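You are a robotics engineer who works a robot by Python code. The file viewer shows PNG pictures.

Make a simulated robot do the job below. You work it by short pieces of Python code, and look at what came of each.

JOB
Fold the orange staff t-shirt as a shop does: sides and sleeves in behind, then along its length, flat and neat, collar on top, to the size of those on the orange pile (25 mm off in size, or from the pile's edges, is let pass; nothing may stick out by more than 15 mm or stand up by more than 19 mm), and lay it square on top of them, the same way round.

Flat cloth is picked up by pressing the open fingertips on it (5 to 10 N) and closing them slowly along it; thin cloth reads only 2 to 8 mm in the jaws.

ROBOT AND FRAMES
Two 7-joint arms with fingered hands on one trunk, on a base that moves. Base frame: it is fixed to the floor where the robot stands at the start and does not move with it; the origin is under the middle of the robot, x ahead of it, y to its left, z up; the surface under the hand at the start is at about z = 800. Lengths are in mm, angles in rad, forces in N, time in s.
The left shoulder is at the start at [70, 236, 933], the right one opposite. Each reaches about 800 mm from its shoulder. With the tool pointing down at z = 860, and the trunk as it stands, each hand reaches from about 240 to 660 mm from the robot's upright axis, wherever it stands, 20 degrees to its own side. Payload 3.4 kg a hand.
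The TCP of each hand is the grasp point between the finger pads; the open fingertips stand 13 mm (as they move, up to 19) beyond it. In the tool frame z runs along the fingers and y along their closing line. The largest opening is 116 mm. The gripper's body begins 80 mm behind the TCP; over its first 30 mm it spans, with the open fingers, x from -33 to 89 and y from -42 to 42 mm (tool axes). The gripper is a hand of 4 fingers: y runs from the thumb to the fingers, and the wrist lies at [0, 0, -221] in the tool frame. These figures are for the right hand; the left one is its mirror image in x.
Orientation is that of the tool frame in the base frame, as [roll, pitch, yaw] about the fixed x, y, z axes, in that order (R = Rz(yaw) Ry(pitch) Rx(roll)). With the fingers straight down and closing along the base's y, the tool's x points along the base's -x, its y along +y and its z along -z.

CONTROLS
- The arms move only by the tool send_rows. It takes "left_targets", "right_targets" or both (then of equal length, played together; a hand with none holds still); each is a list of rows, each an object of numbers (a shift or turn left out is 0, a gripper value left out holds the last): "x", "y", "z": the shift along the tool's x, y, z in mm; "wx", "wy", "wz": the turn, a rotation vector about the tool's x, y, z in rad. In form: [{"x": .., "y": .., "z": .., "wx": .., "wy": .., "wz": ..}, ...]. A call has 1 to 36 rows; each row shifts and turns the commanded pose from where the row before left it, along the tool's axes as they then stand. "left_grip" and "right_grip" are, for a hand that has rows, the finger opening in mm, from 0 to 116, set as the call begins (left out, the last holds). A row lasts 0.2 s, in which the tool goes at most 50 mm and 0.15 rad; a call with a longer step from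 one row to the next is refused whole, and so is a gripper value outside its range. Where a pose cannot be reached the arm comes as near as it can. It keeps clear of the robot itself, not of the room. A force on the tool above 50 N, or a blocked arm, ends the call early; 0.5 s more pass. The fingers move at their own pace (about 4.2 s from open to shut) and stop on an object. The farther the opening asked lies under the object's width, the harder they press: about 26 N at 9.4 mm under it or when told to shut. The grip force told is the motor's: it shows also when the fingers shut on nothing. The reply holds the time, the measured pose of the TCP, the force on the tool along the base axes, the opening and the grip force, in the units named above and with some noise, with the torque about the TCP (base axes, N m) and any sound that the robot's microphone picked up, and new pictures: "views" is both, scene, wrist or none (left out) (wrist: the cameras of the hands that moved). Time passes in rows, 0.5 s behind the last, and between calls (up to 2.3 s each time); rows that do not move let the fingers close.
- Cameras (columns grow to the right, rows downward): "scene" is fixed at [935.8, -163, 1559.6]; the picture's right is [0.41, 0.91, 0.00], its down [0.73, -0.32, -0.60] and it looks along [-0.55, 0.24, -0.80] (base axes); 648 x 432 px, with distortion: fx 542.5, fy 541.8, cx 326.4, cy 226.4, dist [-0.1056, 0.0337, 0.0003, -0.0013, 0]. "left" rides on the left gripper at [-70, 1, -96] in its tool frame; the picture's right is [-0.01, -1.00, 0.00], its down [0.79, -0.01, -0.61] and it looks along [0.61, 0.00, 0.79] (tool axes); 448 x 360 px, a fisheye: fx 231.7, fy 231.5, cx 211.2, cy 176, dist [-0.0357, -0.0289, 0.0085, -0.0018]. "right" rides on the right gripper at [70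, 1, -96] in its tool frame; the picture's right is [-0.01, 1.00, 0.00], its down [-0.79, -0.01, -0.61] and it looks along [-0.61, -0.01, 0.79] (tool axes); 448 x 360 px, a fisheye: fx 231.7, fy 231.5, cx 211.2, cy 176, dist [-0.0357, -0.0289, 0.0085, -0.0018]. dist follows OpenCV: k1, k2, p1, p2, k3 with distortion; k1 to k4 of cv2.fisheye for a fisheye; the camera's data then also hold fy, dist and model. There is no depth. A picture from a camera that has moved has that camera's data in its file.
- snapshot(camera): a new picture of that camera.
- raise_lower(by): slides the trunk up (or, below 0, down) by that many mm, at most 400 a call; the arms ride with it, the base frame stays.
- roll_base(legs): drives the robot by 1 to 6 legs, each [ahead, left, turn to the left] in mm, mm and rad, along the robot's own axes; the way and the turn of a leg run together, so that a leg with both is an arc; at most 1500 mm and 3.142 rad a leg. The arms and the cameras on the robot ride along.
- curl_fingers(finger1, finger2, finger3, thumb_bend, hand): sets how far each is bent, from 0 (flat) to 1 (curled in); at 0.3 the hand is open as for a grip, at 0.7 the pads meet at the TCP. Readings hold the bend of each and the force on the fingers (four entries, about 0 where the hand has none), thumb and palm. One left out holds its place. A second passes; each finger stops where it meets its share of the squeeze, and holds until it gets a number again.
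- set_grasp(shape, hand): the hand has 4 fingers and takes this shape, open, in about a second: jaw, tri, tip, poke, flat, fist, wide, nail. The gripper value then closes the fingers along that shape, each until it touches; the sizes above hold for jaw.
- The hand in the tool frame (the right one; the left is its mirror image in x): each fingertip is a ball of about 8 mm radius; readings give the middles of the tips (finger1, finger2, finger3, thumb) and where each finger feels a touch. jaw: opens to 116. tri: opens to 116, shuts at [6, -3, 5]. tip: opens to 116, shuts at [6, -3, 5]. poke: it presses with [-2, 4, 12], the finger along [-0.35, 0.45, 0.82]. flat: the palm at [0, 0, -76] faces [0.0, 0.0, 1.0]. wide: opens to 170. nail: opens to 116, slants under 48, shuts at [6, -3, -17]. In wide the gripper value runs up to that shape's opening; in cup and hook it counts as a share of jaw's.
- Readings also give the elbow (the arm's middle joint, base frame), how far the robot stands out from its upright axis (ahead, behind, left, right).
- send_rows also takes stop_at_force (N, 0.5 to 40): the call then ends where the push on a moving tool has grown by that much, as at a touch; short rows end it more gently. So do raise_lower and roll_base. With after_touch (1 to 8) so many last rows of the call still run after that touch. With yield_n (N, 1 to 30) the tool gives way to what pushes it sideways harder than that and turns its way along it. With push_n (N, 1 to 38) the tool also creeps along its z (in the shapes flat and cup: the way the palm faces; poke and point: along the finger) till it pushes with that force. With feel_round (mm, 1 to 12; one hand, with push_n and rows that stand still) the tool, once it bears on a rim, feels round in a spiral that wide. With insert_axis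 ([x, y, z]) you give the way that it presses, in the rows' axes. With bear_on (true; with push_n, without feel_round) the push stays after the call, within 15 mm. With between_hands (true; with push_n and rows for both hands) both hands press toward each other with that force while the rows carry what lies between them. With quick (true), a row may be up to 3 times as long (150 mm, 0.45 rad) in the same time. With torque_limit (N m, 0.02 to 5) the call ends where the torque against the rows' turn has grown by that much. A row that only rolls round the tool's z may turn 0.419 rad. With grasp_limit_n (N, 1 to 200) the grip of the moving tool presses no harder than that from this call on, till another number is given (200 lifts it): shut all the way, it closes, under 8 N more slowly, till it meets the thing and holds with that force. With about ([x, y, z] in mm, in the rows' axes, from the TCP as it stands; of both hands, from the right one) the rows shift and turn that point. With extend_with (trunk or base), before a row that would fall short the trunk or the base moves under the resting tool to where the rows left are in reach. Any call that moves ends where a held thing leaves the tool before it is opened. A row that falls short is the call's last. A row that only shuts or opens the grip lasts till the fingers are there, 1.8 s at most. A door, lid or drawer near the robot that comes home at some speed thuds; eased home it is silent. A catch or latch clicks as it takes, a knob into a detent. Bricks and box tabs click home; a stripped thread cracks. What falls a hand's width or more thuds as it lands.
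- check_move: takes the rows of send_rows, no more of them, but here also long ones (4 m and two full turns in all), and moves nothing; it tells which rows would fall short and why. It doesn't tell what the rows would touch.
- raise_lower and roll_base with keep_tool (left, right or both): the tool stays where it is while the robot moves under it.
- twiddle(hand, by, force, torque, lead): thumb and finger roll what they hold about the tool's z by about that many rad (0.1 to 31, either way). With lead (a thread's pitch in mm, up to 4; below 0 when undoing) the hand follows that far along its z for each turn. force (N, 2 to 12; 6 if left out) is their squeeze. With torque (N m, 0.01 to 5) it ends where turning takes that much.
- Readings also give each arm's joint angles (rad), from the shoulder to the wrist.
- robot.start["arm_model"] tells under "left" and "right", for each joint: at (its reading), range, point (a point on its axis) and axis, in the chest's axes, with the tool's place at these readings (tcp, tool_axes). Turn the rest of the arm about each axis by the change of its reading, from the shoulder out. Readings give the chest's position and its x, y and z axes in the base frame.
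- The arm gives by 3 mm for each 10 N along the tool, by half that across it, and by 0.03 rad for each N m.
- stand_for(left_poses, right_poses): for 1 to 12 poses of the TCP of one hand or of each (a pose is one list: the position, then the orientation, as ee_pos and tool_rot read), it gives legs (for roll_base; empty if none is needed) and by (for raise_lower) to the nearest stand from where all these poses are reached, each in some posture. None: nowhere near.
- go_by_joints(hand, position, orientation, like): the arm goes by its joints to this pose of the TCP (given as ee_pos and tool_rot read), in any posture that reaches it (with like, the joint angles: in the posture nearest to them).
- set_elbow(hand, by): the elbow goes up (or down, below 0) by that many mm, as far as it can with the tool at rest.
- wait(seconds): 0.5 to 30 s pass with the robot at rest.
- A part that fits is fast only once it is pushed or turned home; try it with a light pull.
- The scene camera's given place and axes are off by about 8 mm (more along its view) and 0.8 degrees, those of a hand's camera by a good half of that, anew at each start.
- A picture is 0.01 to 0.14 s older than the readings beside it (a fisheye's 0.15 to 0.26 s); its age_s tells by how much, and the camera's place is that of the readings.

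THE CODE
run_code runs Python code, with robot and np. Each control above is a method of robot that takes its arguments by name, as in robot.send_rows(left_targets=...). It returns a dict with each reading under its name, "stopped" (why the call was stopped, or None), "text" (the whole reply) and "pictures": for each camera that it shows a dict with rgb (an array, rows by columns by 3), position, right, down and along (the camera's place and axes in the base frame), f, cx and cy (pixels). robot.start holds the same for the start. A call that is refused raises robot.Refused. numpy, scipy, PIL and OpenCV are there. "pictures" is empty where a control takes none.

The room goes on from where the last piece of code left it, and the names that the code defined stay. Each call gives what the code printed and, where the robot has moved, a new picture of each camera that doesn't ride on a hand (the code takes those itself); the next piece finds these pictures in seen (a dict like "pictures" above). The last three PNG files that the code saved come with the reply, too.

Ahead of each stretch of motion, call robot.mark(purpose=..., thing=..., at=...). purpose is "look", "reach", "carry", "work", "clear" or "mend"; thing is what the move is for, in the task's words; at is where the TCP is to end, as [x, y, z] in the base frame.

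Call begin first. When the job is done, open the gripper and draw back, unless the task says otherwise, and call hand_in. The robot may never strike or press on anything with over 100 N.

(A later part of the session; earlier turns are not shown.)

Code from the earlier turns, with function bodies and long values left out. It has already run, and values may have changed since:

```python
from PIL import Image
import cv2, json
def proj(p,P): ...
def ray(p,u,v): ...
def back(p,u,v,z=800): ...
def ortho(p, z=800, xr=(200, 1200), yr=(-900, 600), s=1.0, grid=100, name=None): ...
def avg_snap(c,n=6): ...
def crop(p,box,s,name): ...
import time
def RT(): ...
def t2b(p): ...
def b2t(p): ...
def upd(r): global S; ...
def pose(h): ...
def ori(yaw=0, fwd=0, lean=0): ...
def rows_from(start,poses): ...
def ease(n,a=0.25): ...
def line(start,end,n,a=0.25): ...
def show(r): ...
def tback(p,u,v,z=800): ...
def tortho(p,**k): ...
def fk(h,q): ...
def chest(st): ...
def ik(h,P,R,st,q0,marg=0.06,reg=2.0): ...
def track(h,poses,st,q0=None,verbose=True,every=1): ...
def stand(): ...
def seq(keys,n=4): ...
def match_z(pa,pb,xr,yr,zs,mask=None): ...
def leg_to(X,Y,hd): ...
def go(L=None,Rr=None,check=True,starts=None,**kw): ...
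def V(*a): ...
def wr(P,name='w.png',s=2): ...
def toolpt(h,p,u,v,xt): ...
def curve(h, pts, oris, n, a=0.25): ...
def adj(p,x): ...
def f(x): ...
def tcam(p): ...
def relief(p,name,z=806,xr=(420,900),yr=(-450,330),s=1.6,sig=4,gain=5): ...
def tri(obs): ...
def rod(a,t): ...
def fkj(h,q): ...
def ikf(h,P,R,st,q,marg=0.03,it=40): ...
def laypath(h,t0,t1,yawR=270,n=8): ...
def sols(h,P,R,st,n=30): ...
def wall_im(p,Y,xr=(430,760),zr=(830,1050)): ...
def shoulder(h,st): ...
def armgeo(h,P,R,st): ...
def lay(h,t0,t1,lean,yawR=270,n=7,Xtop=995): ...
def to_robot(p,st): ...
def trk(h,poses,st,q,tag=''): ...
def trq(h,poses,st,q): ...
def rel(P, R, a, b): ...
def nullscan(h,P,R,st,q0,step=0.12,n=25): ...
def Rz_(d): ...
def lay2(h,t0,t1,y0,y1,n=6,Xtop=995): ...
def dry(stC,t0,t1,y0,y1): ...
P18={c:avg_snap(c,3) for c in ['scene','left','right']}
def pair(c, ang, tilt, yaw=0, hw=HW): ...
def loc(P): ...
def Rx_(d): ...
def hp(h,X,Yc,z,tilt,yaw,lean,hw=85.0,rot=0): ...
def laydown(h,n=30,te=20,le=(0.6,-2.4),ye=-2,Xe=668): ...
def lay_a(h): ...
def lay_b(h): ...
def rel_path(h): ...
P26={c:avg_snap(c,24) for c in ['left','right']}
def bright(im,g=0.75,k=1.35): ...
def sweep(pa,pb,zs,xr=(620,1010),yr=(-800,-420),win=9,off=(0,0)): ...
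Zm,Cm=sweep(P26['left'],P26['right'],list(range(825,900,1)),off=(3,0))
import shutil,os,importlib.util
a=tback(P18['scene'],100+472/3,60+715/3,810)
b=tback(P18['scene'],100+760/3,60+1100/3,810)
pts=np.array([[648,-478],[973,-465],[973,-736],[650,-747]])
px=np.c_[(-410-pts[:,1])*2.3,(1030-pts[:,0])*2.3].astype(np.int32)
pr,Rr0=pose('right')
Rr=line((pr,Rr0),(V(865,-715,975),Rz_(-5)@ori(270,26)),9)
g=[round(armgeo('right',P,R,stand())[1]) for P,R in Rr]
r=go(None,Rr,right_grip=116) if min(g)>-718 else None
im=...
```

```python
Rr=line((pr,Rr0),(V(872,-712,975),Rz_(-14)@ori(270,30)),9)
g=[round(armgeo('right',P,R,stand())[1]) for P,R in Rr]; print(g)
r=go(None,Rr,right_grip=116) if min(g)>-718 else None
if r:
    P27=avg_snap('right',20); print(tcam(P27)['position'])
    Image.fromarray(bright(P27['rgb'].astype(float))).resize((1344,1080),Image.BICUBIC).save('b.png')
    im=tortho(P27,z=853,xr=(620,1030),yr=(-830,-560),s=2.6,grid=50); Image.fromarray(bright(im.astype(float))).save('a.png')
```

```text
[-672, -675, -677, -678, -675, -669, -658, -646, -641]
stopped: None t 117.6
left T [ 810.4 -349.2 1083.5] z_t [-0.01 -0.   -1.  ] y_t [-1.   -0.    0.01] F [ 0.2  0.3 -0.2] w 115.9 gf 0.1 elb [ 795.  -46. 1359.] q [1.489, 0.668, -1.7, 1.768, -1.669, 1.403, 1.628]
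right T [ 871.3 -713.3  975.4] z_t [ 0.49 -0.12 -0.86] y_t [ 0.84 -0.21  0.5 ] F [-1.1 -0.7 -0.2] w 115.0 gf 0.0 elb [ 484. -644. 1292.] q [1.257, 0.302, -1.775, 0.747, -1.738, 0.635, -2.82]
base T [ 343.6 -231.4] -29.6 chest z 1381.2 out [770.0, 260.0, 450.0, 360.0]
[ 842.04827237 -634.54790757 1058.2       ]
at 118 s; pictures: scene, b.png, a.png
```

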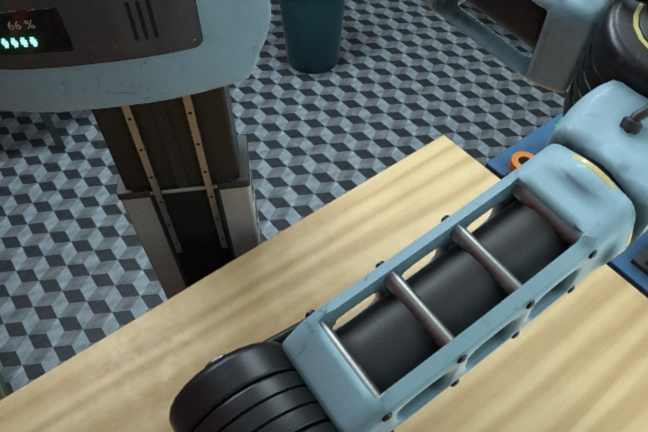

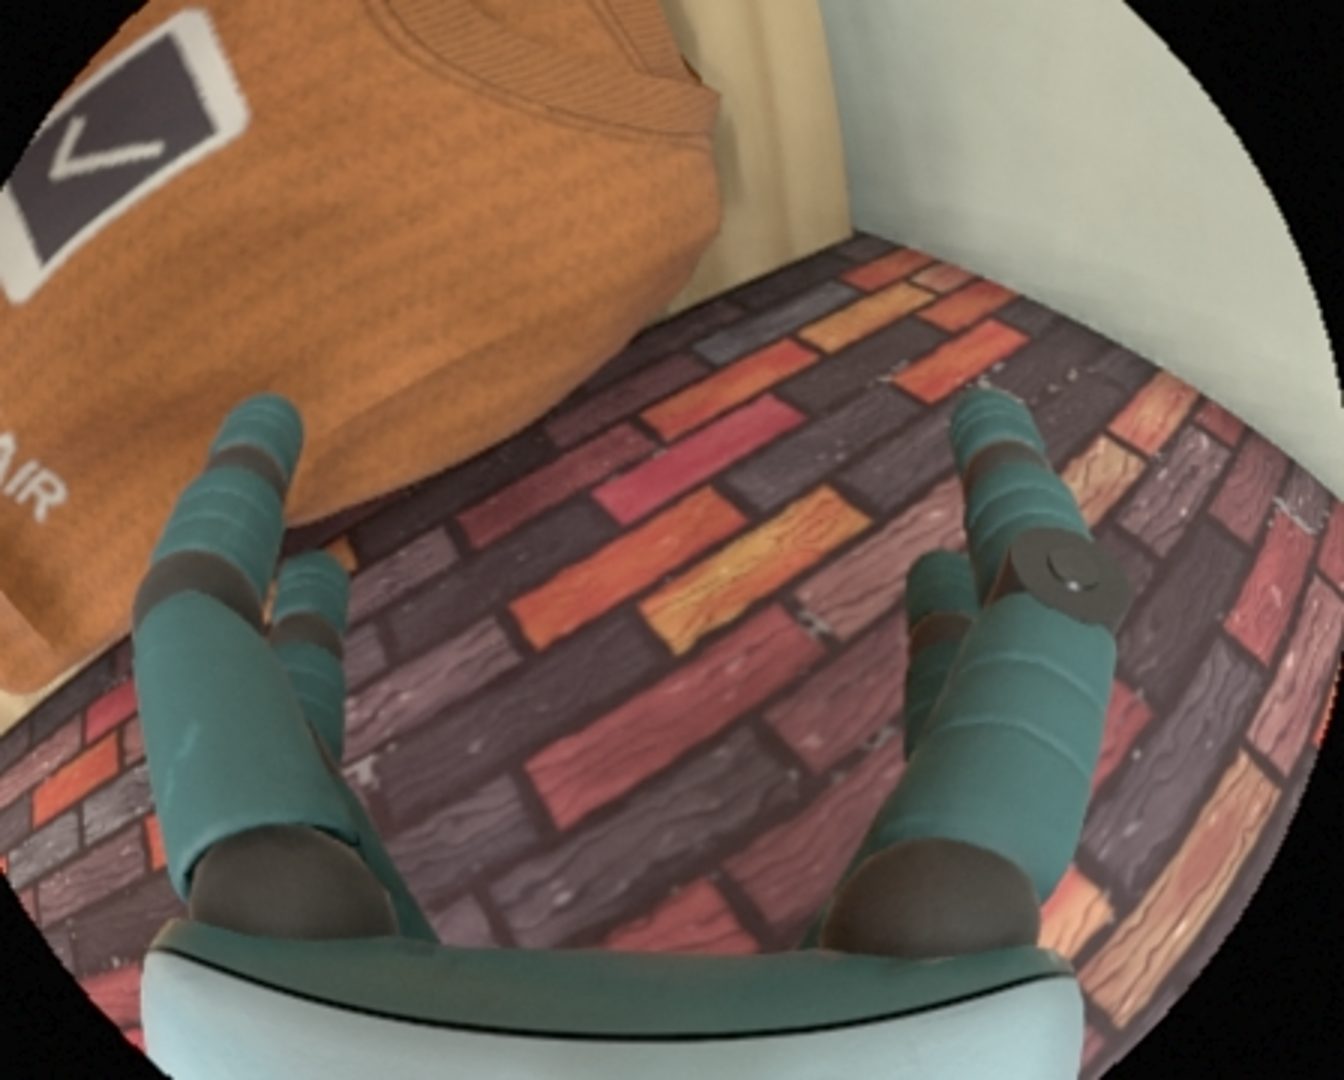

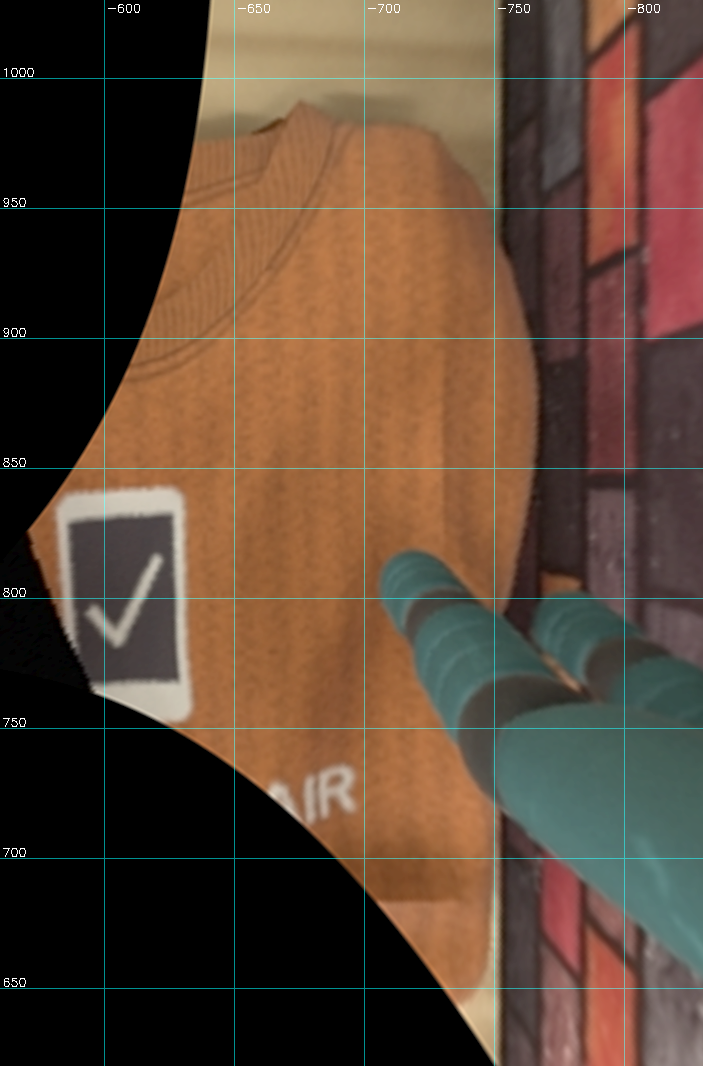

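```python
src=r'''
import os
os.environ['OMP_NUM_THREADS']='1';os.environ['OPENBLAS_NUM_THREADS']='1'
import numpy as np, pickle, cv2
from scipy.spatial import Delaunay, cKDTree
from scipy.spatial.transform import Rotation as Ro
import scipy.sparse as sp
G=9810.
def cross(a,b): return np.stack([a[:,1]*b[:,2]-a[:,2]*b[:,1],a[:,2]*b[:,0]-a[:,0]*b[:,2],a[:,0]*b[:,1]-a[:,1]*b[:,0]],1)
def dot(a,b): return np.einsum('ij,ij->i',a,b)
class Cloth:
    def __init__(s,h=15.,ell=13.,t=4.,mu=0.55,dt=6e-4):
        half=[(0,21),(45,17),(77,0),(92,17),(210,58),(385,172),(295,303),(250,287),(250,699)]
        poly=np.array(half+[(-a,b) for a,b in half[:0:-1]],float); B=[]
        for a,b in zip(poly,np.roll(poly,-1,0)):
            n=max(1,round(np.linalg.norm(b-a)/h)); B+=[a+(b-a)*k/n for k in range(n)]
        pc=poly.astype(np.float32); I=[]
        for i,v in enumerate(np.arange(-30,31)*h*0.866):
            for u in np.arange(0,50)*h+(i%2)*h/2:
                if cv2.pointPolygonTest(pc,(float(v),float(u)),True)>0.55*h: I.append((v,u))
        U=np.array(B+I); T=Delaunay(U).simplices; c=U[T].mean(1)
        e1=U[T[:,1]]-U[T[:,0]];e2=U[T[:,2]]-U[T[:,0]];A=0.5*(e1[:,0]*e2[:,1]-e1[:,1]*e2[:,0])
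        k=np.array([cv2.pointPolygonTest(pc,(float(a),float(b)),True)>0.5 for a,b in c])&(abs(A)>8); T=T[k];A=abs(A[k])
        s.U=U;s.T=T;s.N=N=len(U);s.t=t;s.mu=mu;s.dt=dt;s.Uc=U[T].mean(1)
        ed={}
        for f,(a,b,c_) in enumerate(T):
            for i,j,o in[(a,b,c_),(b,c_,a),(c_,a,b)]: ed.setdefault((min(i,j),max(i,j)),[]).append((i,j,o,f))
        E=np.array(list(ed)); L=np.linalg.norm(U[E[:,0]]-U[E[:,1]],axis=1); used=[set() for _ in range(N)]; col=[]
        for a,b in E:
            c_=0
            while c_ in used[a] or c_ in used[b]: c_+=1
            used[a].add(c_);used[b].add(c_);col.append(c_)
        col=np.array(col); s.cols=[(E[col==c_,0],E[col==c_,1],L[col==c_]) for c_ in range(col.max()+1)]
        H=[];K=[]
        for v in ed.values():
            if len(v)==2:
                H.append((v[0][0],v[0][1],v[0][2],v[1][2])); K.append(np.sum((U[v[0][0]]-U[v[0][1]])**2)/(A[v[0][3]]+A[v[1][3]]))
        s.H=np.array(H); s.K=np.minimum(K,2.0)*G*ell**3/(h*h*0.866); nH=len(H)
        s.SH=sp.csr_matrix((np.ones(4*nH),(s.H.T.ravel(),np.arange(4*nH))),shape=(N,4*nH))
        s.ST=sp.csr_matrix((np.ones(T.size),(T.ravel(),np.repeat(np.arange(len(T)),3))),shape=(N,len(T)))
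        s.v=np.zeros((N,3)); s.fr=np.zeros((2*N,3)); s.gf=np.zeros((N,3)); s.box=None; s.mug=0.45; s.balls=None; s.grips=[]; s.time=0
    def strip(s,hw=134):
        v,u=s.U.T; x=np.zeros((s.N,3)); x[:,0]=358-u; y=v.copy(); z=np.full(s.N,22.)
        for sg,r in[(1,5.),(-1,9.5)]:
            d=sg*v-(hw+2-np.pi*r/2); a=np.clip(d/r,0,np.pi); m=d>0
            y[m]=(sg*(hw+2-np.pi*r/2+r*np.sin(a)-np.maximum(d-np.pi*r,0)))[m]; z[m]=(22-r+r*np.cos(a))[m]
        x[:,1]=y;x[:,2]=z;s.x=x
    def bend(s):
        x=s.x;H=s.H;a=x[H[:,0]];e=x[H[:,1]]-a;p=x[H[:,2]]-a;q=x[H[:,3]]-a
        n1=cross(e,p);n2=cross(q,e);l2=dot(e,e);l=np.sqrt(l2)
        th=np.arctan2(dot(cross(n1,n2),e)/l,dot(n1,n2)); k=s.K*th*l
        f2=n1*(k/np.maximum(dot(n1,n1),2000))[:,None];f3=n2*(k/np.maximum(dot(n2,n2),2000))[:,None]
        f1=-f2*(dot(p,e)/l2)[:,None]-f3*(dot(q,e)/l2)[:,None]
        return s.SH@np.vstack([-f1-f2-f3,f1,f2,f3])
    def detect(s):
        x=s.x;T=s.T;P=x[T];c=P.mean(1);fn=cross(P[:,1]-P[:,0],P[:,2]-P[:,0]);vn=s.ST@fn;fn/=np.linalg.norm(fn,axis=1)[:,None]
        m=cKDTree(x).sparse_distance_matrix(cKDTree(c),12.5,output_type='ndarray');i=m['i'];j=m['j']
        k=np.sum((s.U[i]-s.Uc[j])**2,1)>20**2;i=i[k];j=j[k]
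        a=P[j,0];e1=P[j,1]-a;e2=P[j,2]-a;p=x[i]-a;d11=dot(e1,e1);d12=dot(e1,e2);d22=dot(e2,e2);p1=dot(p,e1);p2=dot(p,e2);den=d11*d22-d12**2
        b1=(d22*p1-d12*p2)/den;b2=(d11*p2-d12*p1)/den;b=np.maximum(np.c_[1-b1-b2,b1,b2],0);b/=b.sum(1)[:,None]
        r=p-e1*b[:,1:2]-e2*b[:,2:3];d=np.linalg.norm(r,axis=1)+1e-9;k=d<s.t+3;i,j,b,r,d=i[k],j[k],b[k],r[k],d[k]
        key=2*i+(dot(r,vn[i])>0);o=np.lexsort((d,key));o=o[np.r_[True,key[o][1:]!=key[o][:-1]]] if len(o) else o
        i,j,b,r,d,key=i[o],j[o],b[o],r[o],d[o],key[o];n=len(o)
        s.C=sp.csr_matrix((np.c_[np.ones(n),-b].ravel(),np.c_[i,T[j]].ravel(),np.arange(n+1)*4),shape=(n,s.N));s.CT=s.C.T.tocsr();s.cn=r/d[:,None];s.key=key
        s.cf=s.fr[key]; s.fr[:]=0
    def contact(s,pen,n,vr,st,mu,k):
        dt=s.dt;vn=dot(vr,n);fn=np.where(pen>0,np.maximum(k*np.minimum(pen,2.5)-0.25*k*dt*3*vn,0),0);vt=vr-n*vn[:,None]
        st+=vt*dt;st-=n*dot(st,n)[:,None];f=k*0.6*(st+vt*dt*0.7);l=np.sqrt(dot(f,f))+1e-9;sc=np.minimum(1,mu*fn/l)[:,None];st*=sc
        return n*fn[:,None]-f*sc
    def run(s,T,ctrl=None):
        dt=s.dt;n=int(T/dt);k=0.12/dt**2;up=np.tile([0,0,1.],(s.N,1));gi=None
        for it in range(n):
            if it%15==0:
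                if it: s.fr[s.key]=s.cf
                s.detect()
            if it%3==0: fb=s.bend()
            if ctrl and it%15==0:
                gi,g0=ctrl(it/n); _,g1=ctrl(min(1,(it+15)/n))
            x=s.x;v=s.v;f=fb-3.0*v;f[:,2]-=G
            f+=s.CT@s.contact(s.t-dot(s.C@x,s.cn),s.cn,s.C@v,s.cf,s.mu,k)
            pen=s.t/2-x[:,2];nn=up
            if s.box is not None:
                lo,hi=s.box;q=x-np.clip(x,lo,hi);d=np.sqrt(dot(q,q))+1e-9;pb=6+s.t/2-d;m=pb>pen;pen=np.where(m,pb,pen);nn=np.where(m[:,None],q/d[:,None],up)
            f+=s.contact(pen,nn,v,s.gf,s.mug,k)
            if s.balls is not None:
                for c,r in s.balls(it/n):
                    q=x-c;q[:,2]=np.minimum(q[:,2],0);d=np.sqrt(dot(q,q))+1e-9;f+=q*(k*np.clip(r-d,0,2)/d)[:,None]
            y=x+dt*(v+dt*f)
            if gi is not None: g=g0+(g1-g0)*((it%15+1)/15);y[gi]+=0.5*(g-y[gi])
            for a,b,L in s.cols:
                ya=y.take(a,0);yb=y.take(b,0);d=ya-yb;d*=(0.5-0.5*L/np.sqrt(dot(d,d)))[:,None];y[a]=ya-d;y[b]=yb+d
            s.v=(y-x)/dt;s.x=y
        s.fr[s.key]=s.cf;s.time+=T
    def hmap(s,x0=-60,x1=420,y0=-200,y1=200):
        w=np.array([(a,b,10-a-b) for a in range(11) for b in range(11-a)])/10.;P=np.einsum('kj,tjd->tkd',w,s.x[s.T]).reshape(-1,3)
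        Hm=np.zeros(((x1-x0)//2,(y1-y0)//2));i=((x1-P[:,0])//2).astype(int);j=((y1-P[:,1])//2).astype(int);m=(i>=0)&(j>=0)&(i<Hm.shape[0])&(j<Hm.shape[1]);np.maximum.at(Hm,(i[m],j[m]),P[m,2]+s.t/2);return Hm
    def report(s,tag):
        x=s.x;top=s.U[:,1]<358;Hm=s.hmap();h=Hm[Hm>0];x0=x[:,0].min()
        o=[(int(x[m,1].max()+2),int(x[m,1].min()-2)) if m.any() else None for m in[top&(abs(x[:,0]-x0-a)<15) for a in(30,150,230,290)]]
        print(tag,'X',x0.round(),x[:,0].max().round(),'top edges',o,'hem',x[~top,1].max().round(),x[~top,1].min().round(),'h med/max',np.median(h).round(),h.max().round(),flush=True)
def smooth(t): t=np.clip(t,0,1);return t*t*(3-2*t)
class Hand:
    # vertices under the four tips ride with them; closing along x
    def __init__(s,c,P,half,sel,gap):
        s.P=np.array(P,float);idx=[];sg=[]
        for a in(-1,1):
            for b in(-19,19):
                d=np.hypot(c.x[:,0]-P[0]-a*half,c.x[:,1]-P[1]-b)
                for m in sel:
                    dd=np.where(m,d,1e9);k=dd.argmin()
                    if dd[k]<11 and k not in idx: idx.append(k);sg.append(a)
        s.idx=np.array(idx);s.o=c.x[s.idx]-s.P;s.sg=np.array(sg);s.trav=half-gap
    def at(s,P,close=1,tilt=0,lean=0):
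        o=s.o.copy();o[:,0]-=s.sg*s.trav*close;return np.asarray(P)+o@(Ro.from_euler('x',lean,degrees=True)*Ro.from_euler('y',-tilt,degrees=True)).as_matrix().T
def move(c,hs,T,a,b):
    # a,b: (x,z,close,tilt,leanL,leanR)
    a=np.array(a,float);b=np.array(b,float);idx=np.concatenate([h.idx for h in hs])
    def ctrl(t):
        p=a+(b-a)*(0.5*t+0.5*smooth(t));return idx,np.vstack([h.at((p[0],h.P[1],p[1]),p[2],p[3],p[4+k]) for k,h in enumerate(hs)])
    c.run(T,ctrl)
def path(c,hs,keys):
    for (T,b),(_,a) in zip(keys[1:],keys[:-1]): move(c,hs,T,a,b)
def save(c,n): c.balls=None;pickle.dump(c,open(n+'.pk','wb'))
def load(n): return pickle.load(open(n+'.pk','rb'))
'''
open('mycloth.py','w').write(src)
job=r'''
import sys,time
from mycloth import *
tag=sys.argv[1];ell=float(sys.argv[2]);t0=time.time()
c=Cloth(ell=ell);c.strip();c.run(1.0);print(c.N,time.time()-t0,'strip',c.x[:,1].max().round(),c.x[:,1].min().round(),c.x[:,2].max().round(),abs(c.v).max().round(),flush=True);save(c,tag+'_strip')
v=c.U[:,0];sel=[abs(v)<130,abs(v)>140]
hs=[Hand(c,(0,y,6),33,sel,11) for y in(83,-83)]
path(c,hs,[(0,(0,6,0,0,0,0)),(0.6,(0,8,1,0,0,0)),(2.2,(0,385,1,0,0,0)),(0.8,(0,385,1,35,0,0))]);c.report('hang');save(c,tag+'_hang');pickle.dump(hs,open(tag+'_hs.pk','wb'))
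c.box=(np.array([-352+6,-130,-50]),np.array([-26-6,130,24]))
path(c,hs,[(0,(0,385,1,35,0,0)),(0.8,(0,380,1,40,3,-12)),(0.3,(-8,345,1,40,3,-12)),(1.7,(-280,70,1,20,-3,-8)),(0.5,(-332,44,1,15,-4,-7))])
c.run(0.8);c.x[:,0]+=352;c.box=(c.box[0]+[352,0,0],c.box[1]+[352,0,0]);c.report('laid');save(c,tag+'_laid');print(time.time()-t0)
'''
open('job1.py','w').write(job)
import subprocess,sys
def launch(script,*a):
    log='log_'+'_'.join([script[:-3]]+[str(x) for x in a])+'.txt'
    return subprocess.Popen([sys.executable,script]+[str(x) for x in a],stdout=open(log,'w'),stderr=subprocess.STDOUT),log
def waitjobs(js,T=100):
    t0=time.time()
    while time.time()-t0<T and any(p.poll() is None for p,l in js): time.sleep(1)
    for p,l in js: print(l,p.poll()); print(open(l).read()[-1500:])
js=[launch('job1.py','a',13),launch('job1.py','b',17)]; waitjobs(js,55)
```

```text
log_job1_a_13.txt 0
1954 2.248382568359375 strip 134.0 -134.0 17.0 51.0
hang X -53.0 67.0 top edges [(47, -52), None, None, None] hem 140.0 -131.0 h med/max 355.0 415.0
laid X -6.0 334.0 top edges [(129, -115), (150, -144), (158, -153), (160, -154)] hem 135.0 -173.0 h med/max 67.0 96.0
18.95699644088745

log_job1_b_17.txt 0
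1954 2.278859853744507 strip 134.0 -134.0 17.0 163.0
hang X -77.0 97.0 top edges [None, (153, -145), None, None] hem 118.0 -142.0 h med/max 317.0 414.0
laid X -16.0 332.0 top edges [(132, -121), (136, -156), (163, -176), (158, -189)] hem 124.0 -172.0 h med/max 59.0 118.0
18.278050661087036
at 118 s; pictures: none, as the robot has not moved
```

```python
sys.path.insert(0,os.getcwd()); import mycloth, importlib; importlib.reload(mycloth)
def view(names,out='sim.png',xs=(60,170,280),zr=(25,85)):
    cols=[]
    for n in names:
        c=mycloth.load(n); Hm=c.hmap(); g=np.clip((Hm-zr[0])/(zr[1]-zr[0]),0,1); im=cv2.applyColorMap((g*255).astype(np.uint8),cv2.COLORMAP_TURBO)[...,::-1].copy(); im[Hm==0]=0
        im=cv2.resize(im,(300,360),interpolation=cv2.INTER_NEAREST); cv2.putText(im,n,(3,12),0,0.4,(255,255,255),1); secs=[im]
        for X in xs[::-1]:
            s_=np.full((100,400,3),255,np.uint8); P=c.x[c.T]; d=P[:,:,0]-X
            for t in np.where((d.min(1)<0)&(d.max(1)>0))[0]:
                pts=[P[t,i]+(P[t,j]-P[t,i])*d[t,i]/(d[t,i]-d[t,j]) for i,j in[(0,1),(1,2),(2,0)] if d[t,i]*d[t,j]<0]
                v,u=c.Uc[t]; col=((0,0,0) if abs(v)<134 else (220,0,0) if v>0 else (0,0,220)) if u<358 else (0,160,0)
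                if len(pts)==2: cv2.line(s_,*[(int(200-p[1]),int(99-p[2])) for p in pts],col,1)
            secs.append(cv2.resize(s_,(300,100),interpolation=cv2.INTER_AREA))
        cols.append(np.vstack(secs))
    Image.fromarray(np.hstack(cols)).save(out)
job=r'''
import sys,time
from mycloth import *
tag=sys.argv[1];ell=float(sys.argv[2]);h=float(sys.argv[3]);t=float(sys.argv[4]);t0=time.time()
c=Cloth(ell=ell,h=h,t=t,dt=5e-4);c.strip();c.run(1.0);print(c.N,'strip',c.x[:,1].max().round(),c.x[:,1].min().round(),c.x[:,2].max().round(),abs(c.v).max().round(),abs(c.v).mean().round(1),flush=True);save(c,tag+'_strip')
v=c.U[:,0];sel=[abs(v)<130,abs(v)>140]
hs=[Hand(c,(0,y,6),33,sel,12) for y in(83,-83)]
path(c,hs,[(0,(0,6,0,0,0,0)),(1.0,(0,8,1,0,0,0)),(3.5,(0,385,1,0,0,0)),(1.0,(0,385,1,35,0,0))]);save(c,tag+'_hang');pickle.dump(hs,open(tag+'_hs.pk','wb'))
c.box=(np.array([-352+6,-130,-50]),np.array([-26-6,130,24]))
path(c,hs,[(0,(0,385,1,35,0,0)),(1.0,(0,380,1,40,3,-12)),(0.5,(-8,345,1,40,3,-12)),(3,(-280,70,1,20,-3,-8)),(1,(-332,44,1,15,-4,-7))])
c.run(1.2);c.x[:,0]+=352;c.box=(c.box[0]+[352,0,0],c.box[1]+[352,0,0]);c.report('laid');save(c,tag+'_laid');print(time.time()-t0,abs(c.v).max())
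'''
open('job1.py','w').write(job)
s=open('mycloth.py').read().replace('np.arange(-30,31)','np.arange(-50,51)').replace('np.arange(0,50)*h','np.arange(0,80)*h').replace('cKDTree(c),12.5','cKDTree(c),0.62*s.h+s.t').replace('>20**2','>(1.3*s.h)**2').replace('s.U=U;','s.h=h;s.U=U;').replace('dot(n1,n1),2000','dot(n1,n1),0.04*s.h**4').replace('dot(n2,n2),2000','dot(n2,n2),0.04*s.h**4').replace('(abs(A)>8)','(abs(A)>0.04*h*h)')
open('mycloth.py','w').write(s); importlib.reload(mycloth)
js=[launch('job1.py','c',9,11,3),launch('job1.py','d',11,11,3)]; waitjobs(js,100)
view(['a_laid','c_laid','d_laid','d_strip'])
```

```text
log_job1_c_9_11_3.txt 0
3567 strip 134.0 -134.0 13.0 50.0 0.6
laid X -13.0 333.0 top edges [(130, -129), (135, -129), (143, -151), (149, -159)] hem 133.0 -152.0 h med/max 55.0 76.0
58.62610983848572 136.70989239196274

log_job1_d_11_11_3.txt 0
3567 strip 134.0 -134.0 13.0 77.0 1.7
laid X -13.0 334.0 top edges [(130, -131), (136, -153), (144, -164), (143, -170)] hem 132.0 -154.0 h med/max 49.0 78.0
60.36342787742615 96.81387587862389
at 118 s; pictures: sim.png
```

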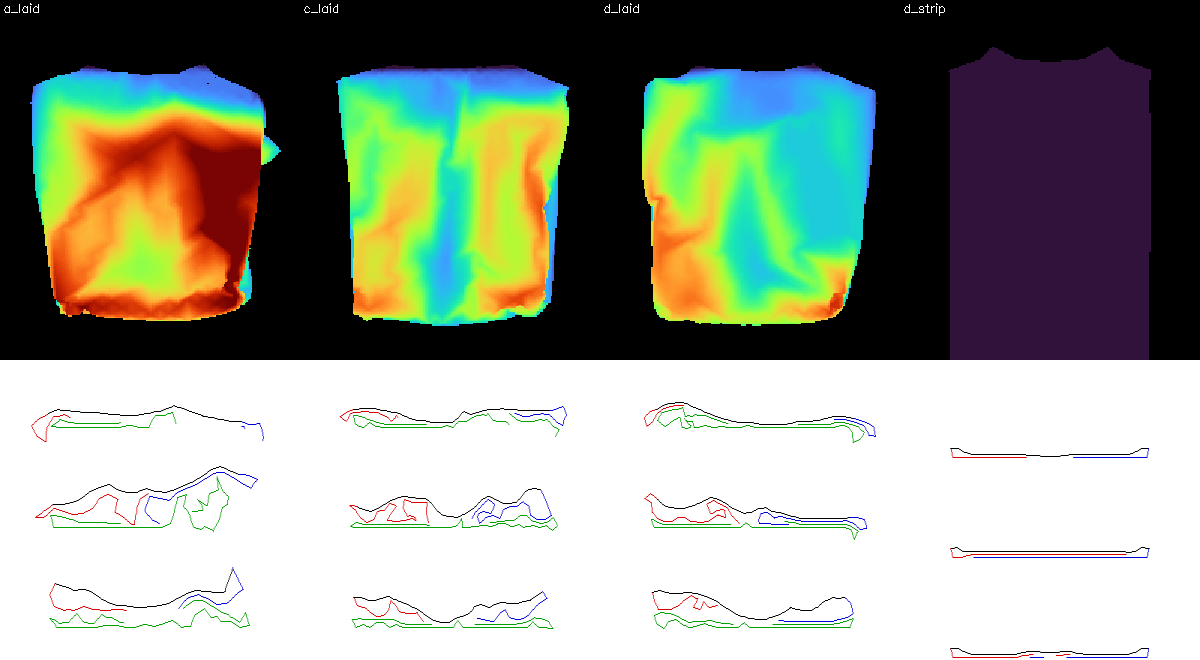

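```python
s=open('mycloth.py').read()
s=s.replace("d*=(0.5-0.5*L/np.sqrt(dot(d,d)))[:,None]","e=1-L/np.sqrt(dot(d,d));d*=(0.5*(np.maximum(e,0)+s.kc*np.minimum(e,0)+0.5*np.minimum(e+0.12,0)))[:,None]")
s=s.replace("s.v=np.zeros((N,3));","s.kc=0.01;s.v=np.zeros((N,3));")
s=s.replace("    def strip(s","    def stiff(s,f):\n        u=s.U[s.H[:,:2]].mean(1);s.K=s.K*np.where(abs(u[:,0])>185,f,1)\n    def strip(s")
open('mycloth.py','w').write(s); importlib.reload(mycloth)
j=open('job1.py').read().replace("c.strip();","c.stiff(float(sys.argv[5]));c.kc=float(sys.argv[6]);c.strip();"); open('job1.py','w').write(j)
js=[launch('job1.py','e',11,11,3,4,0.004),launch('job1.py','f',13,11,3,4,0.01)]; waitjobs(js,110)
view(['e_laid','f_laid'])
```

```text
Traceback (most recent call last):
  File "code57", line 6, in <module>
    open('mycloth.py','w').write(s); importlib.reload(mycloth)
                                     ~~~~~~~~~~~~~~~~^^^^^^^^^
ImportError: module mycloth not in sys.modules
at 118 s; pictures: none, as the robot has not moved
```

```python
def M():
    if os.getcwd() not in sys.path: sys.path.insert(0,os.getcwd())
    sys.modules.pop('mycloth',None); import mycloth as m; globals()['mycloth']=m
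M()
j=open('job1.py').read().replace("c.strip();","c.stiff(float(sys.argv[5]));c.kc=float(sys.argv[6]);c.strip();"); open('job1.py','w').write(j)
js=[launch('job1.py','e',11,11,3,4,0.004),launch('job1.py','f',13,11,3,4,0.01)]; waitjobs(js,110)
view(['e_laid','f_laid'])
```

```text
log_job1_e_11_11_3_4_0.004.txt 0
3567 strip 131.0 -131.0 14.0 1078.0 25.6
laid X -7.0 334.0 top edges [(129, -123), (129, -128), (125, -130), (119, -131)] hem 130.0 -149.0 h med/max 45.0 59.0
73.02414226531982 773.7410885010831

log_job1_f_13_11_3_4_0.01.txt 0
3567 strip 129.0 -128.0 16.0 2019.0 117.1
laid X -13.0 336.0 top edges [(123, -130), (130, -122), (132, -119), (132, -118)] hem 130.0 -131.0 h med/max 46.0 56.0
75.61762714385986 1077.8903982123893
at 118 s; pictures: sim.png
```

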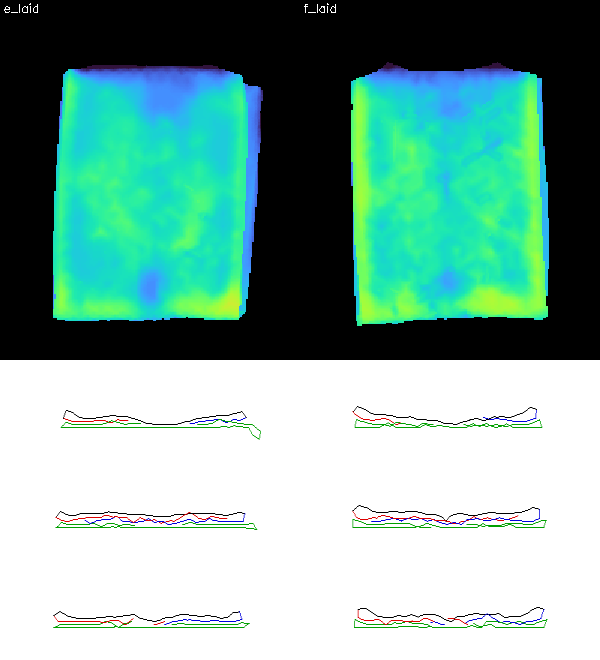

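```python
s=open('mycloth.py').read()
s=s.replace("x=s.x;H=s.H;a=x[H[:,0]]","x=s.x+s.v*(2.2*s.dt);H=s.H;a=x[H[:,0]]").replace("if it%3==0: fb","if it%2==0: fb")
open('mycloth.py','w').write(s); M()
js=[launch('job1.py','e',11,11,3,3,0.01),launch('job1.py','f',12.5,11,3,2,0.03)]; waitjobs(js,130)
view(['e_laid','f_laid'])
```

```text
log_job1_e_11_11_3_3_0.01.txt 0
3567 strip 132.0 -132.0 11.0 13.0 0.2
laid X -12.0 333.0 top edges [(133, -131), (145, -148), (150, -152), (151, -156)] hem 133.0 -147.0 h med/max 42.0 56.0
68.29826331138611 16.980008186294526

log_job1_f_12.5_11_3_2_0.03.txt 0
3567 strip 134.0 -132.0 13.0 24.0 0.2
laid X -15.0 336.0 top edges [(131, -133), (144, -148), (148, -158), (152, -160)] hem 136.0 -148.0 h med/max 42.0 58.0
67.92737483978271 47.78794229321193
at 118 s; pictures: sim.png
```

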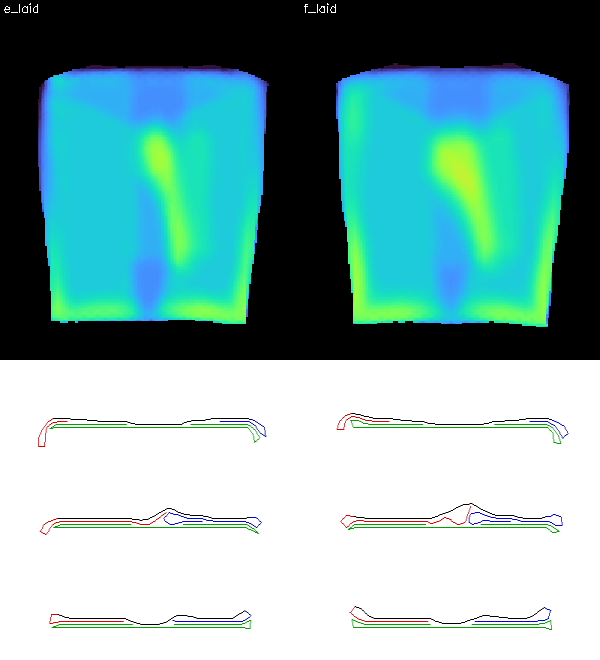

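```python
job=r'''
import sys,time
from mycloth import *
tag,kind=sys.argv[1:3];c=load(tag+'_laid');v,u=c.U.T
if kind[:4] in('loop','peel'):
    sel=[(abs(v)<125)&(u<358)]
    if kind[:4]=='loop': sel+=[(abs(v)<130)&(u>358),(abs(v)>140)&(u>358)]
    xe=c.x[(u<358)&(abs(abs(v)-102)<6),0].max(); X=xe-29
    hs=[Hand(c,(X,y,36),23,sel,10 if kind[:4]=='loop' else 7) for y in(83,-83)]
    top={'loop':(25,315),'loopF':(-5,375),'loopH':(110,240),'peel':(-40,300),'peelV':(25,315)}[kind]
    path(c,hs,[(0,(X,36,0,0,0,0)),(0.6,(X,38,1,0,0,0)),(3,(*top,1,0,0,0)),(0.6,(*top,1,0,0,0)),(3,(X-30,68,1,0,0,0)),(0.7,(X+4,46,1,0,0,0))])
    move(c,hs,0.5,(X+4,46,1,0,0,0),(X+4,44,0.3,0,0,0))
elif kind=='push':
    def balls(t):
        y=185-(185-138)*smooth(t);return [(np.array([x,sg*y,22.]),8+c.t/2) for x in(245,283) for sg in(1,-1)]
    c.balls=balls;c.run(2.5);c.balls=None
c.run(1.2);c.report(tag+' '+kind);save(c,tag+'_'+kind)
'''
open('job2.py','w').write(job)
for k in ['loop','peel']:
    js=[launch('job2.py',t,k) for t in 'ef']; waitjobs(js,100)
M(); view(['e_loop','f_loop','e_peel','f_peel'])
```

```text
log_job2_e_loop.txt 0
e loop X 3.0 332.0 top edges [(150, -141), (160, -159), (157, -162), (146, -153)] hem 137.0 -145.0 h med/max 42.0 61.0

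log_job2_f_loop.txt 0
f loop X 3.0 338.0 top edges [(141, -143), (162, -163), (157, -162), (146, -156)] hem 133.0 -146.0 h med/max 42.0 68.0

log_job2_e_peel.txt 0
e peel X -1.0 331.0 top edges [(129, -142), (146, -149), (136, -131), (116, -114)] hem 133.0 -150.0 h med/max 45.0 67.0

log_job2_f_peel.txt 0
f peel X -3.0 326.0 top edges [(133, -217), (137, -182), (144, -160), (119, -130)] hem 136.0 -155.0 h med/max 45.0 65.0
at 118 s; pictures: sim.png
```

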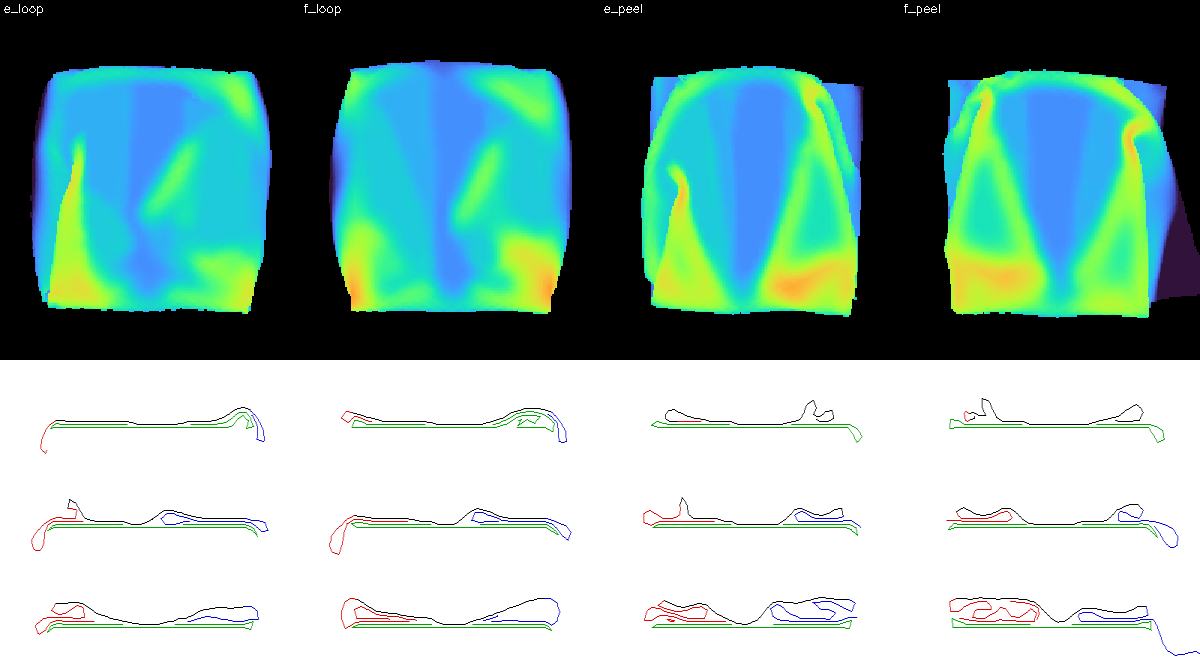

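```python
js=[launch('job2.py',t,'push') for t in 'ef']; waitjobs(js,100)
job=r'''
import sys,time
from mycloth import *
tag=sys.argv[1];ln=float(sys.argv[2]);c=load(tag+'_laid');hs=pickle.load(open(tag+'_hs.pk','rb'))
import copy
idx=np.concatenate([h.idx for h in hs]);x0=c.x[idx].copy()
def c0(t):
    g=np.vstack([h.at((15,h.P[1],46),1,20,0) for h in hs]);return idx,x0+(g-x0)*smooth(t)
c.run(0.8,c0)
path(c,hs,[(0,(15,46,1,20,0,0)),(3,(345,375,1,35,-ln,ln)),(1,(350,380,1,35,-ln,ln)),(0.5,(344,345,1,35,-ln,ln)),(3,(72,70,1,20,-ln/2,ln/2)),(1,(20,44,1,15,0,0))])
c.run(1.2);c.report(tag+' relay %g'%ln);save(c,tag+'_re%g'%ln)
'''
open('job3.py','w').write(job)
js=[launch('job3.py','f',l) for l in (0,12)]; waitjobs(js,110)
M(); view(['e_push','f_push','f_re0','f_re12'])
```

```text
log_job2_e_push.txt 0
e push X -12.0 333.0 top edges [(133, -131), (145, -149), (150, -152), (151, -156)] hem 132.0 -147.0 h med/max 42.0 56.0

log_job2_f_push.txt 0
f push X -15.0 335.0 top edges [(131, -133), (144, -148), (149, -159), (153, -160)] hem 137.0 -148.0 h med/max 42.0 58.0

log_job3_f_0.txt 0
f relay 0 X -14.0 335.0 top edges [(132, -133), (146, -145), (152, -151), (154, -151)] hem 136.0 -138.0 h med/max 42.0 55.0

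log_job3_f_12.txt 0
f relay 12 X -12.0 335.0 top edges [(132, -133), (143, -140), (145, -142), (148, -140)] hem 131.0 -133.0 h med/max 43.0 57.0
at 118 s; pictures: sim.png
```

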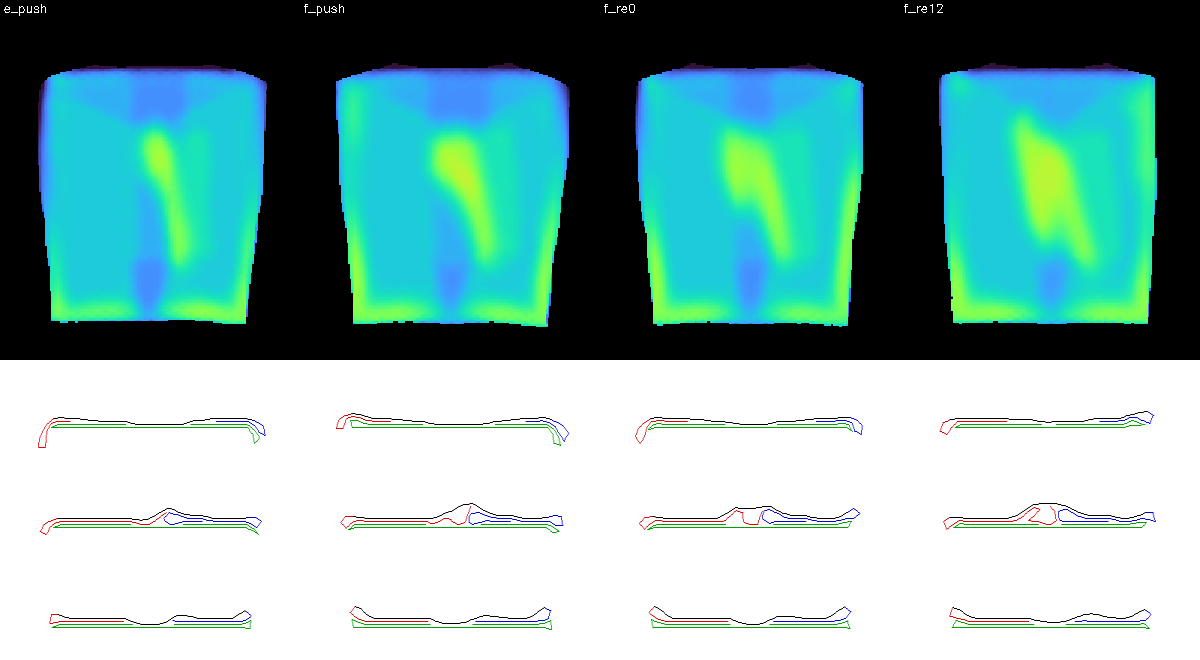

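```python
js=[launch('job1.py','g',11.5,10,3,2,0.15),launch('job1.py','h',11,10,3,2.5,0.6)]; waitjobs(js,200)
M(); view(['g_laid','h_laid'])
```

```text
log_job1_g_11.5_10_3_2_0.15.txt 0
4357 strip 133.0 -133.0 11.0 9.0 0.2
laid X -14.0 340.0 top edges [(132, -134), (146, -154), (153, -160), (154, -162)] hem 140.0 -149.0 h med/max 42.0 59.0
76.53383255004883 60.198849503905194

log_job1_h_11_10_3_2.5_0.6.txt 0
4357 strip 134.0 -133.0 11.0 10.0 0.2
laid X -11.0 340.0 top edges [(129, -133), (147, -152), (154, -159), (156, -163)] hem 142.0 -151.0 h med/max 43.0 69.0
76.67114686965942 56.018631132815244
at 118 s; pictures: sim.png
```

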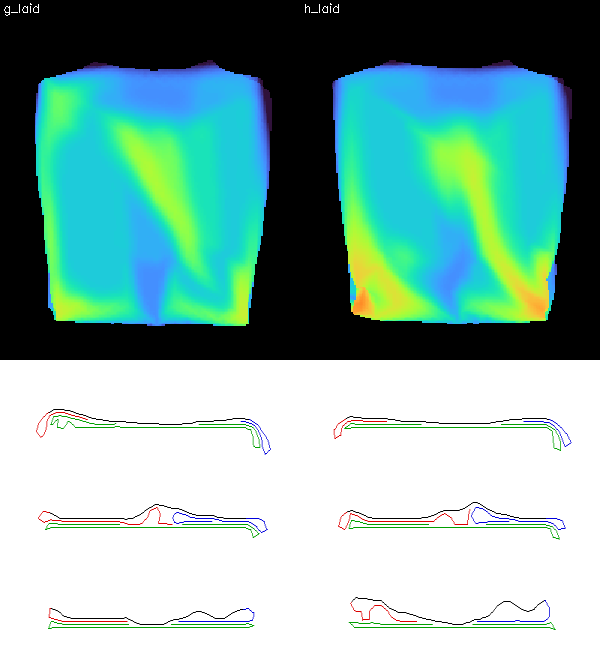

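```python
job=r'''
import sys,time
from mycloth import *
tag=sys.argv[1];hw,ln,dy=map(float,sys.argv[2:5]);c=load(tag+'_laid');v,u=c.U.T
class Sand:
    # sandwich grip on the length fold: all layers near the tips are clamped into a flat tab
    def __init__(s,c,Y):
        idx=[];o=[];X=c.x[abs(c.x[:,1]-Y)<20,0].min()+20;s.P=np.array([X,Y,42.])
        for b in(-19,19):
            d=np.hypot(c.x[:,0]-X,c.x[:,1]-Y-b);lay=[(abs(v)<134)&(u>358),(abs(v)>=134)&(u>358),(abs(v)>=134)&(u<358),(abs(v)<134)&(u<358)]
            for k,m in enumerate(lay):
                dd=np.where(m,d,1e9);j=dd.argmin()
                if dd[j]<9: idx.append(j);o.append([c.x[j,0]-X,c.x[j,1]-Y,(k-1.5)*4.5])
        s.idx=np.array(idx);s.o=np.array(o)
    def at(s,x,z,pitch,lean,dy):
        R=(Ro.from_euler('x',lean,degrees=True)*Ro.from_euler('y',pitch,degrees=True)).as_matrix()
        return np.array([x,s.P[1]+dy,z])+s.o@R.T
hs=[Sand(c,hw),Sand(c,-hw)];idx=np.concatenate([h.idx for h in hs]);x0=c.x[idx].copy();X=hs[0].P[0]
def G_(p): return np.vstack([h.at(p[0],p[1],p[2],-sg*p[3],-sg*p[4]) for h,sg in zip(hs,(1,-1))])
c.run(0.5,lambda t:(idx,x0+(G_((X,44,0,0,0))-x0)*smooth(t)))
keys=[(0,(X,44,0,0,0)),(0.8,(X+15,70,60,0,0)),(2.6,(335,378,50,ln,dy)),(0.8,(340,378,50,ln,dy)),(0.5,(335,345,50,ln,dy)),(2.8,(62,72,60,ln*0.6,dy*0.6)),(0.9,(14,46,60,0,0))]
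for (T,b),(_,a) in zip(keys[1:],keys[:-1]):
    a=np.array(a,float);b=np.array(b,float);c.run(T,lambda t:(idx,G_(a+(b-a)*(0.5*t+0.5*smooth(t)))))
n='%s_s%g_%g_%g'%(tag,hw,ln,dy);c.run(1.2);c.report(n+' n=%d'%len(idx));save(c,n)
'''
open('job4.py','w').write(job)
def batch(script,argl,T=280):
    cmds=[' && '.join(f'{sys.executable} {script} '+' '.join(map(str,a)) for a in argl[k::2]) for k in range(2)]
    return [(subprocess.Popen(c,shell=True,stdout=open(f'b{k}.txt','w'),stderr=subprocess.STDOUT),f'b{k}.txt') for k,c in enumerate(cmds)]
js=batch('job4.py',[(t,*a) for a in [(83,12,0),(83,22,0),(58,10,0)] for t in 'gh']); waitjobs(js,270)
M(); view(['g_s83_12_0','g_s83_22_0','g_s58_10_0','h_s83_12_0','h_s83_22_0','h_s58_10_0'])
```

```text
b0.txt 0
g_s83_12_0 n=16 X -8.0 337.0 top edges [(131, -136), (145, -148), (148, -150), (150, -149)] hem 132.0 -137.0 h med/max 45.0 67.0
g_s83_22_0 n=16 X -8.0 336.0 top edges [(132, -137), (144, -146), (150, -149), (153, -150)] hem 134.0 -137.0 h med/max 47.0 67.0
g_s58_10_0 n=16 X -9.0 338.0 top edges [(128, -138), (140, -148), (143, -149), (145, -152)] hem 134.0 -135.0 h med/max 45.0 62.0

b1.txt 0
h_s83_12_0 n=16 X -12.0 336.0 top edges [(135, -139), (149, -150), (150, -157), (149, -159)] hem 135.0 -145.0 h med/max 45.0 61.0
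h_s83_22_0 n=16 X -10.0 336.0 top edges [(137, -138), (149, -147), (150, -151), (152, -150)] hem 136.0 -138.0 h med/max 48.0 65.0
h_s58_10_0 n=16 X -8.0 336.0 top edges [(135, -134), (145, -139), (150, -143), (151, -142)] hem 135.0 -135.0 h med/max 49.0 73.0
at 118 s; pictures: sim.png
```

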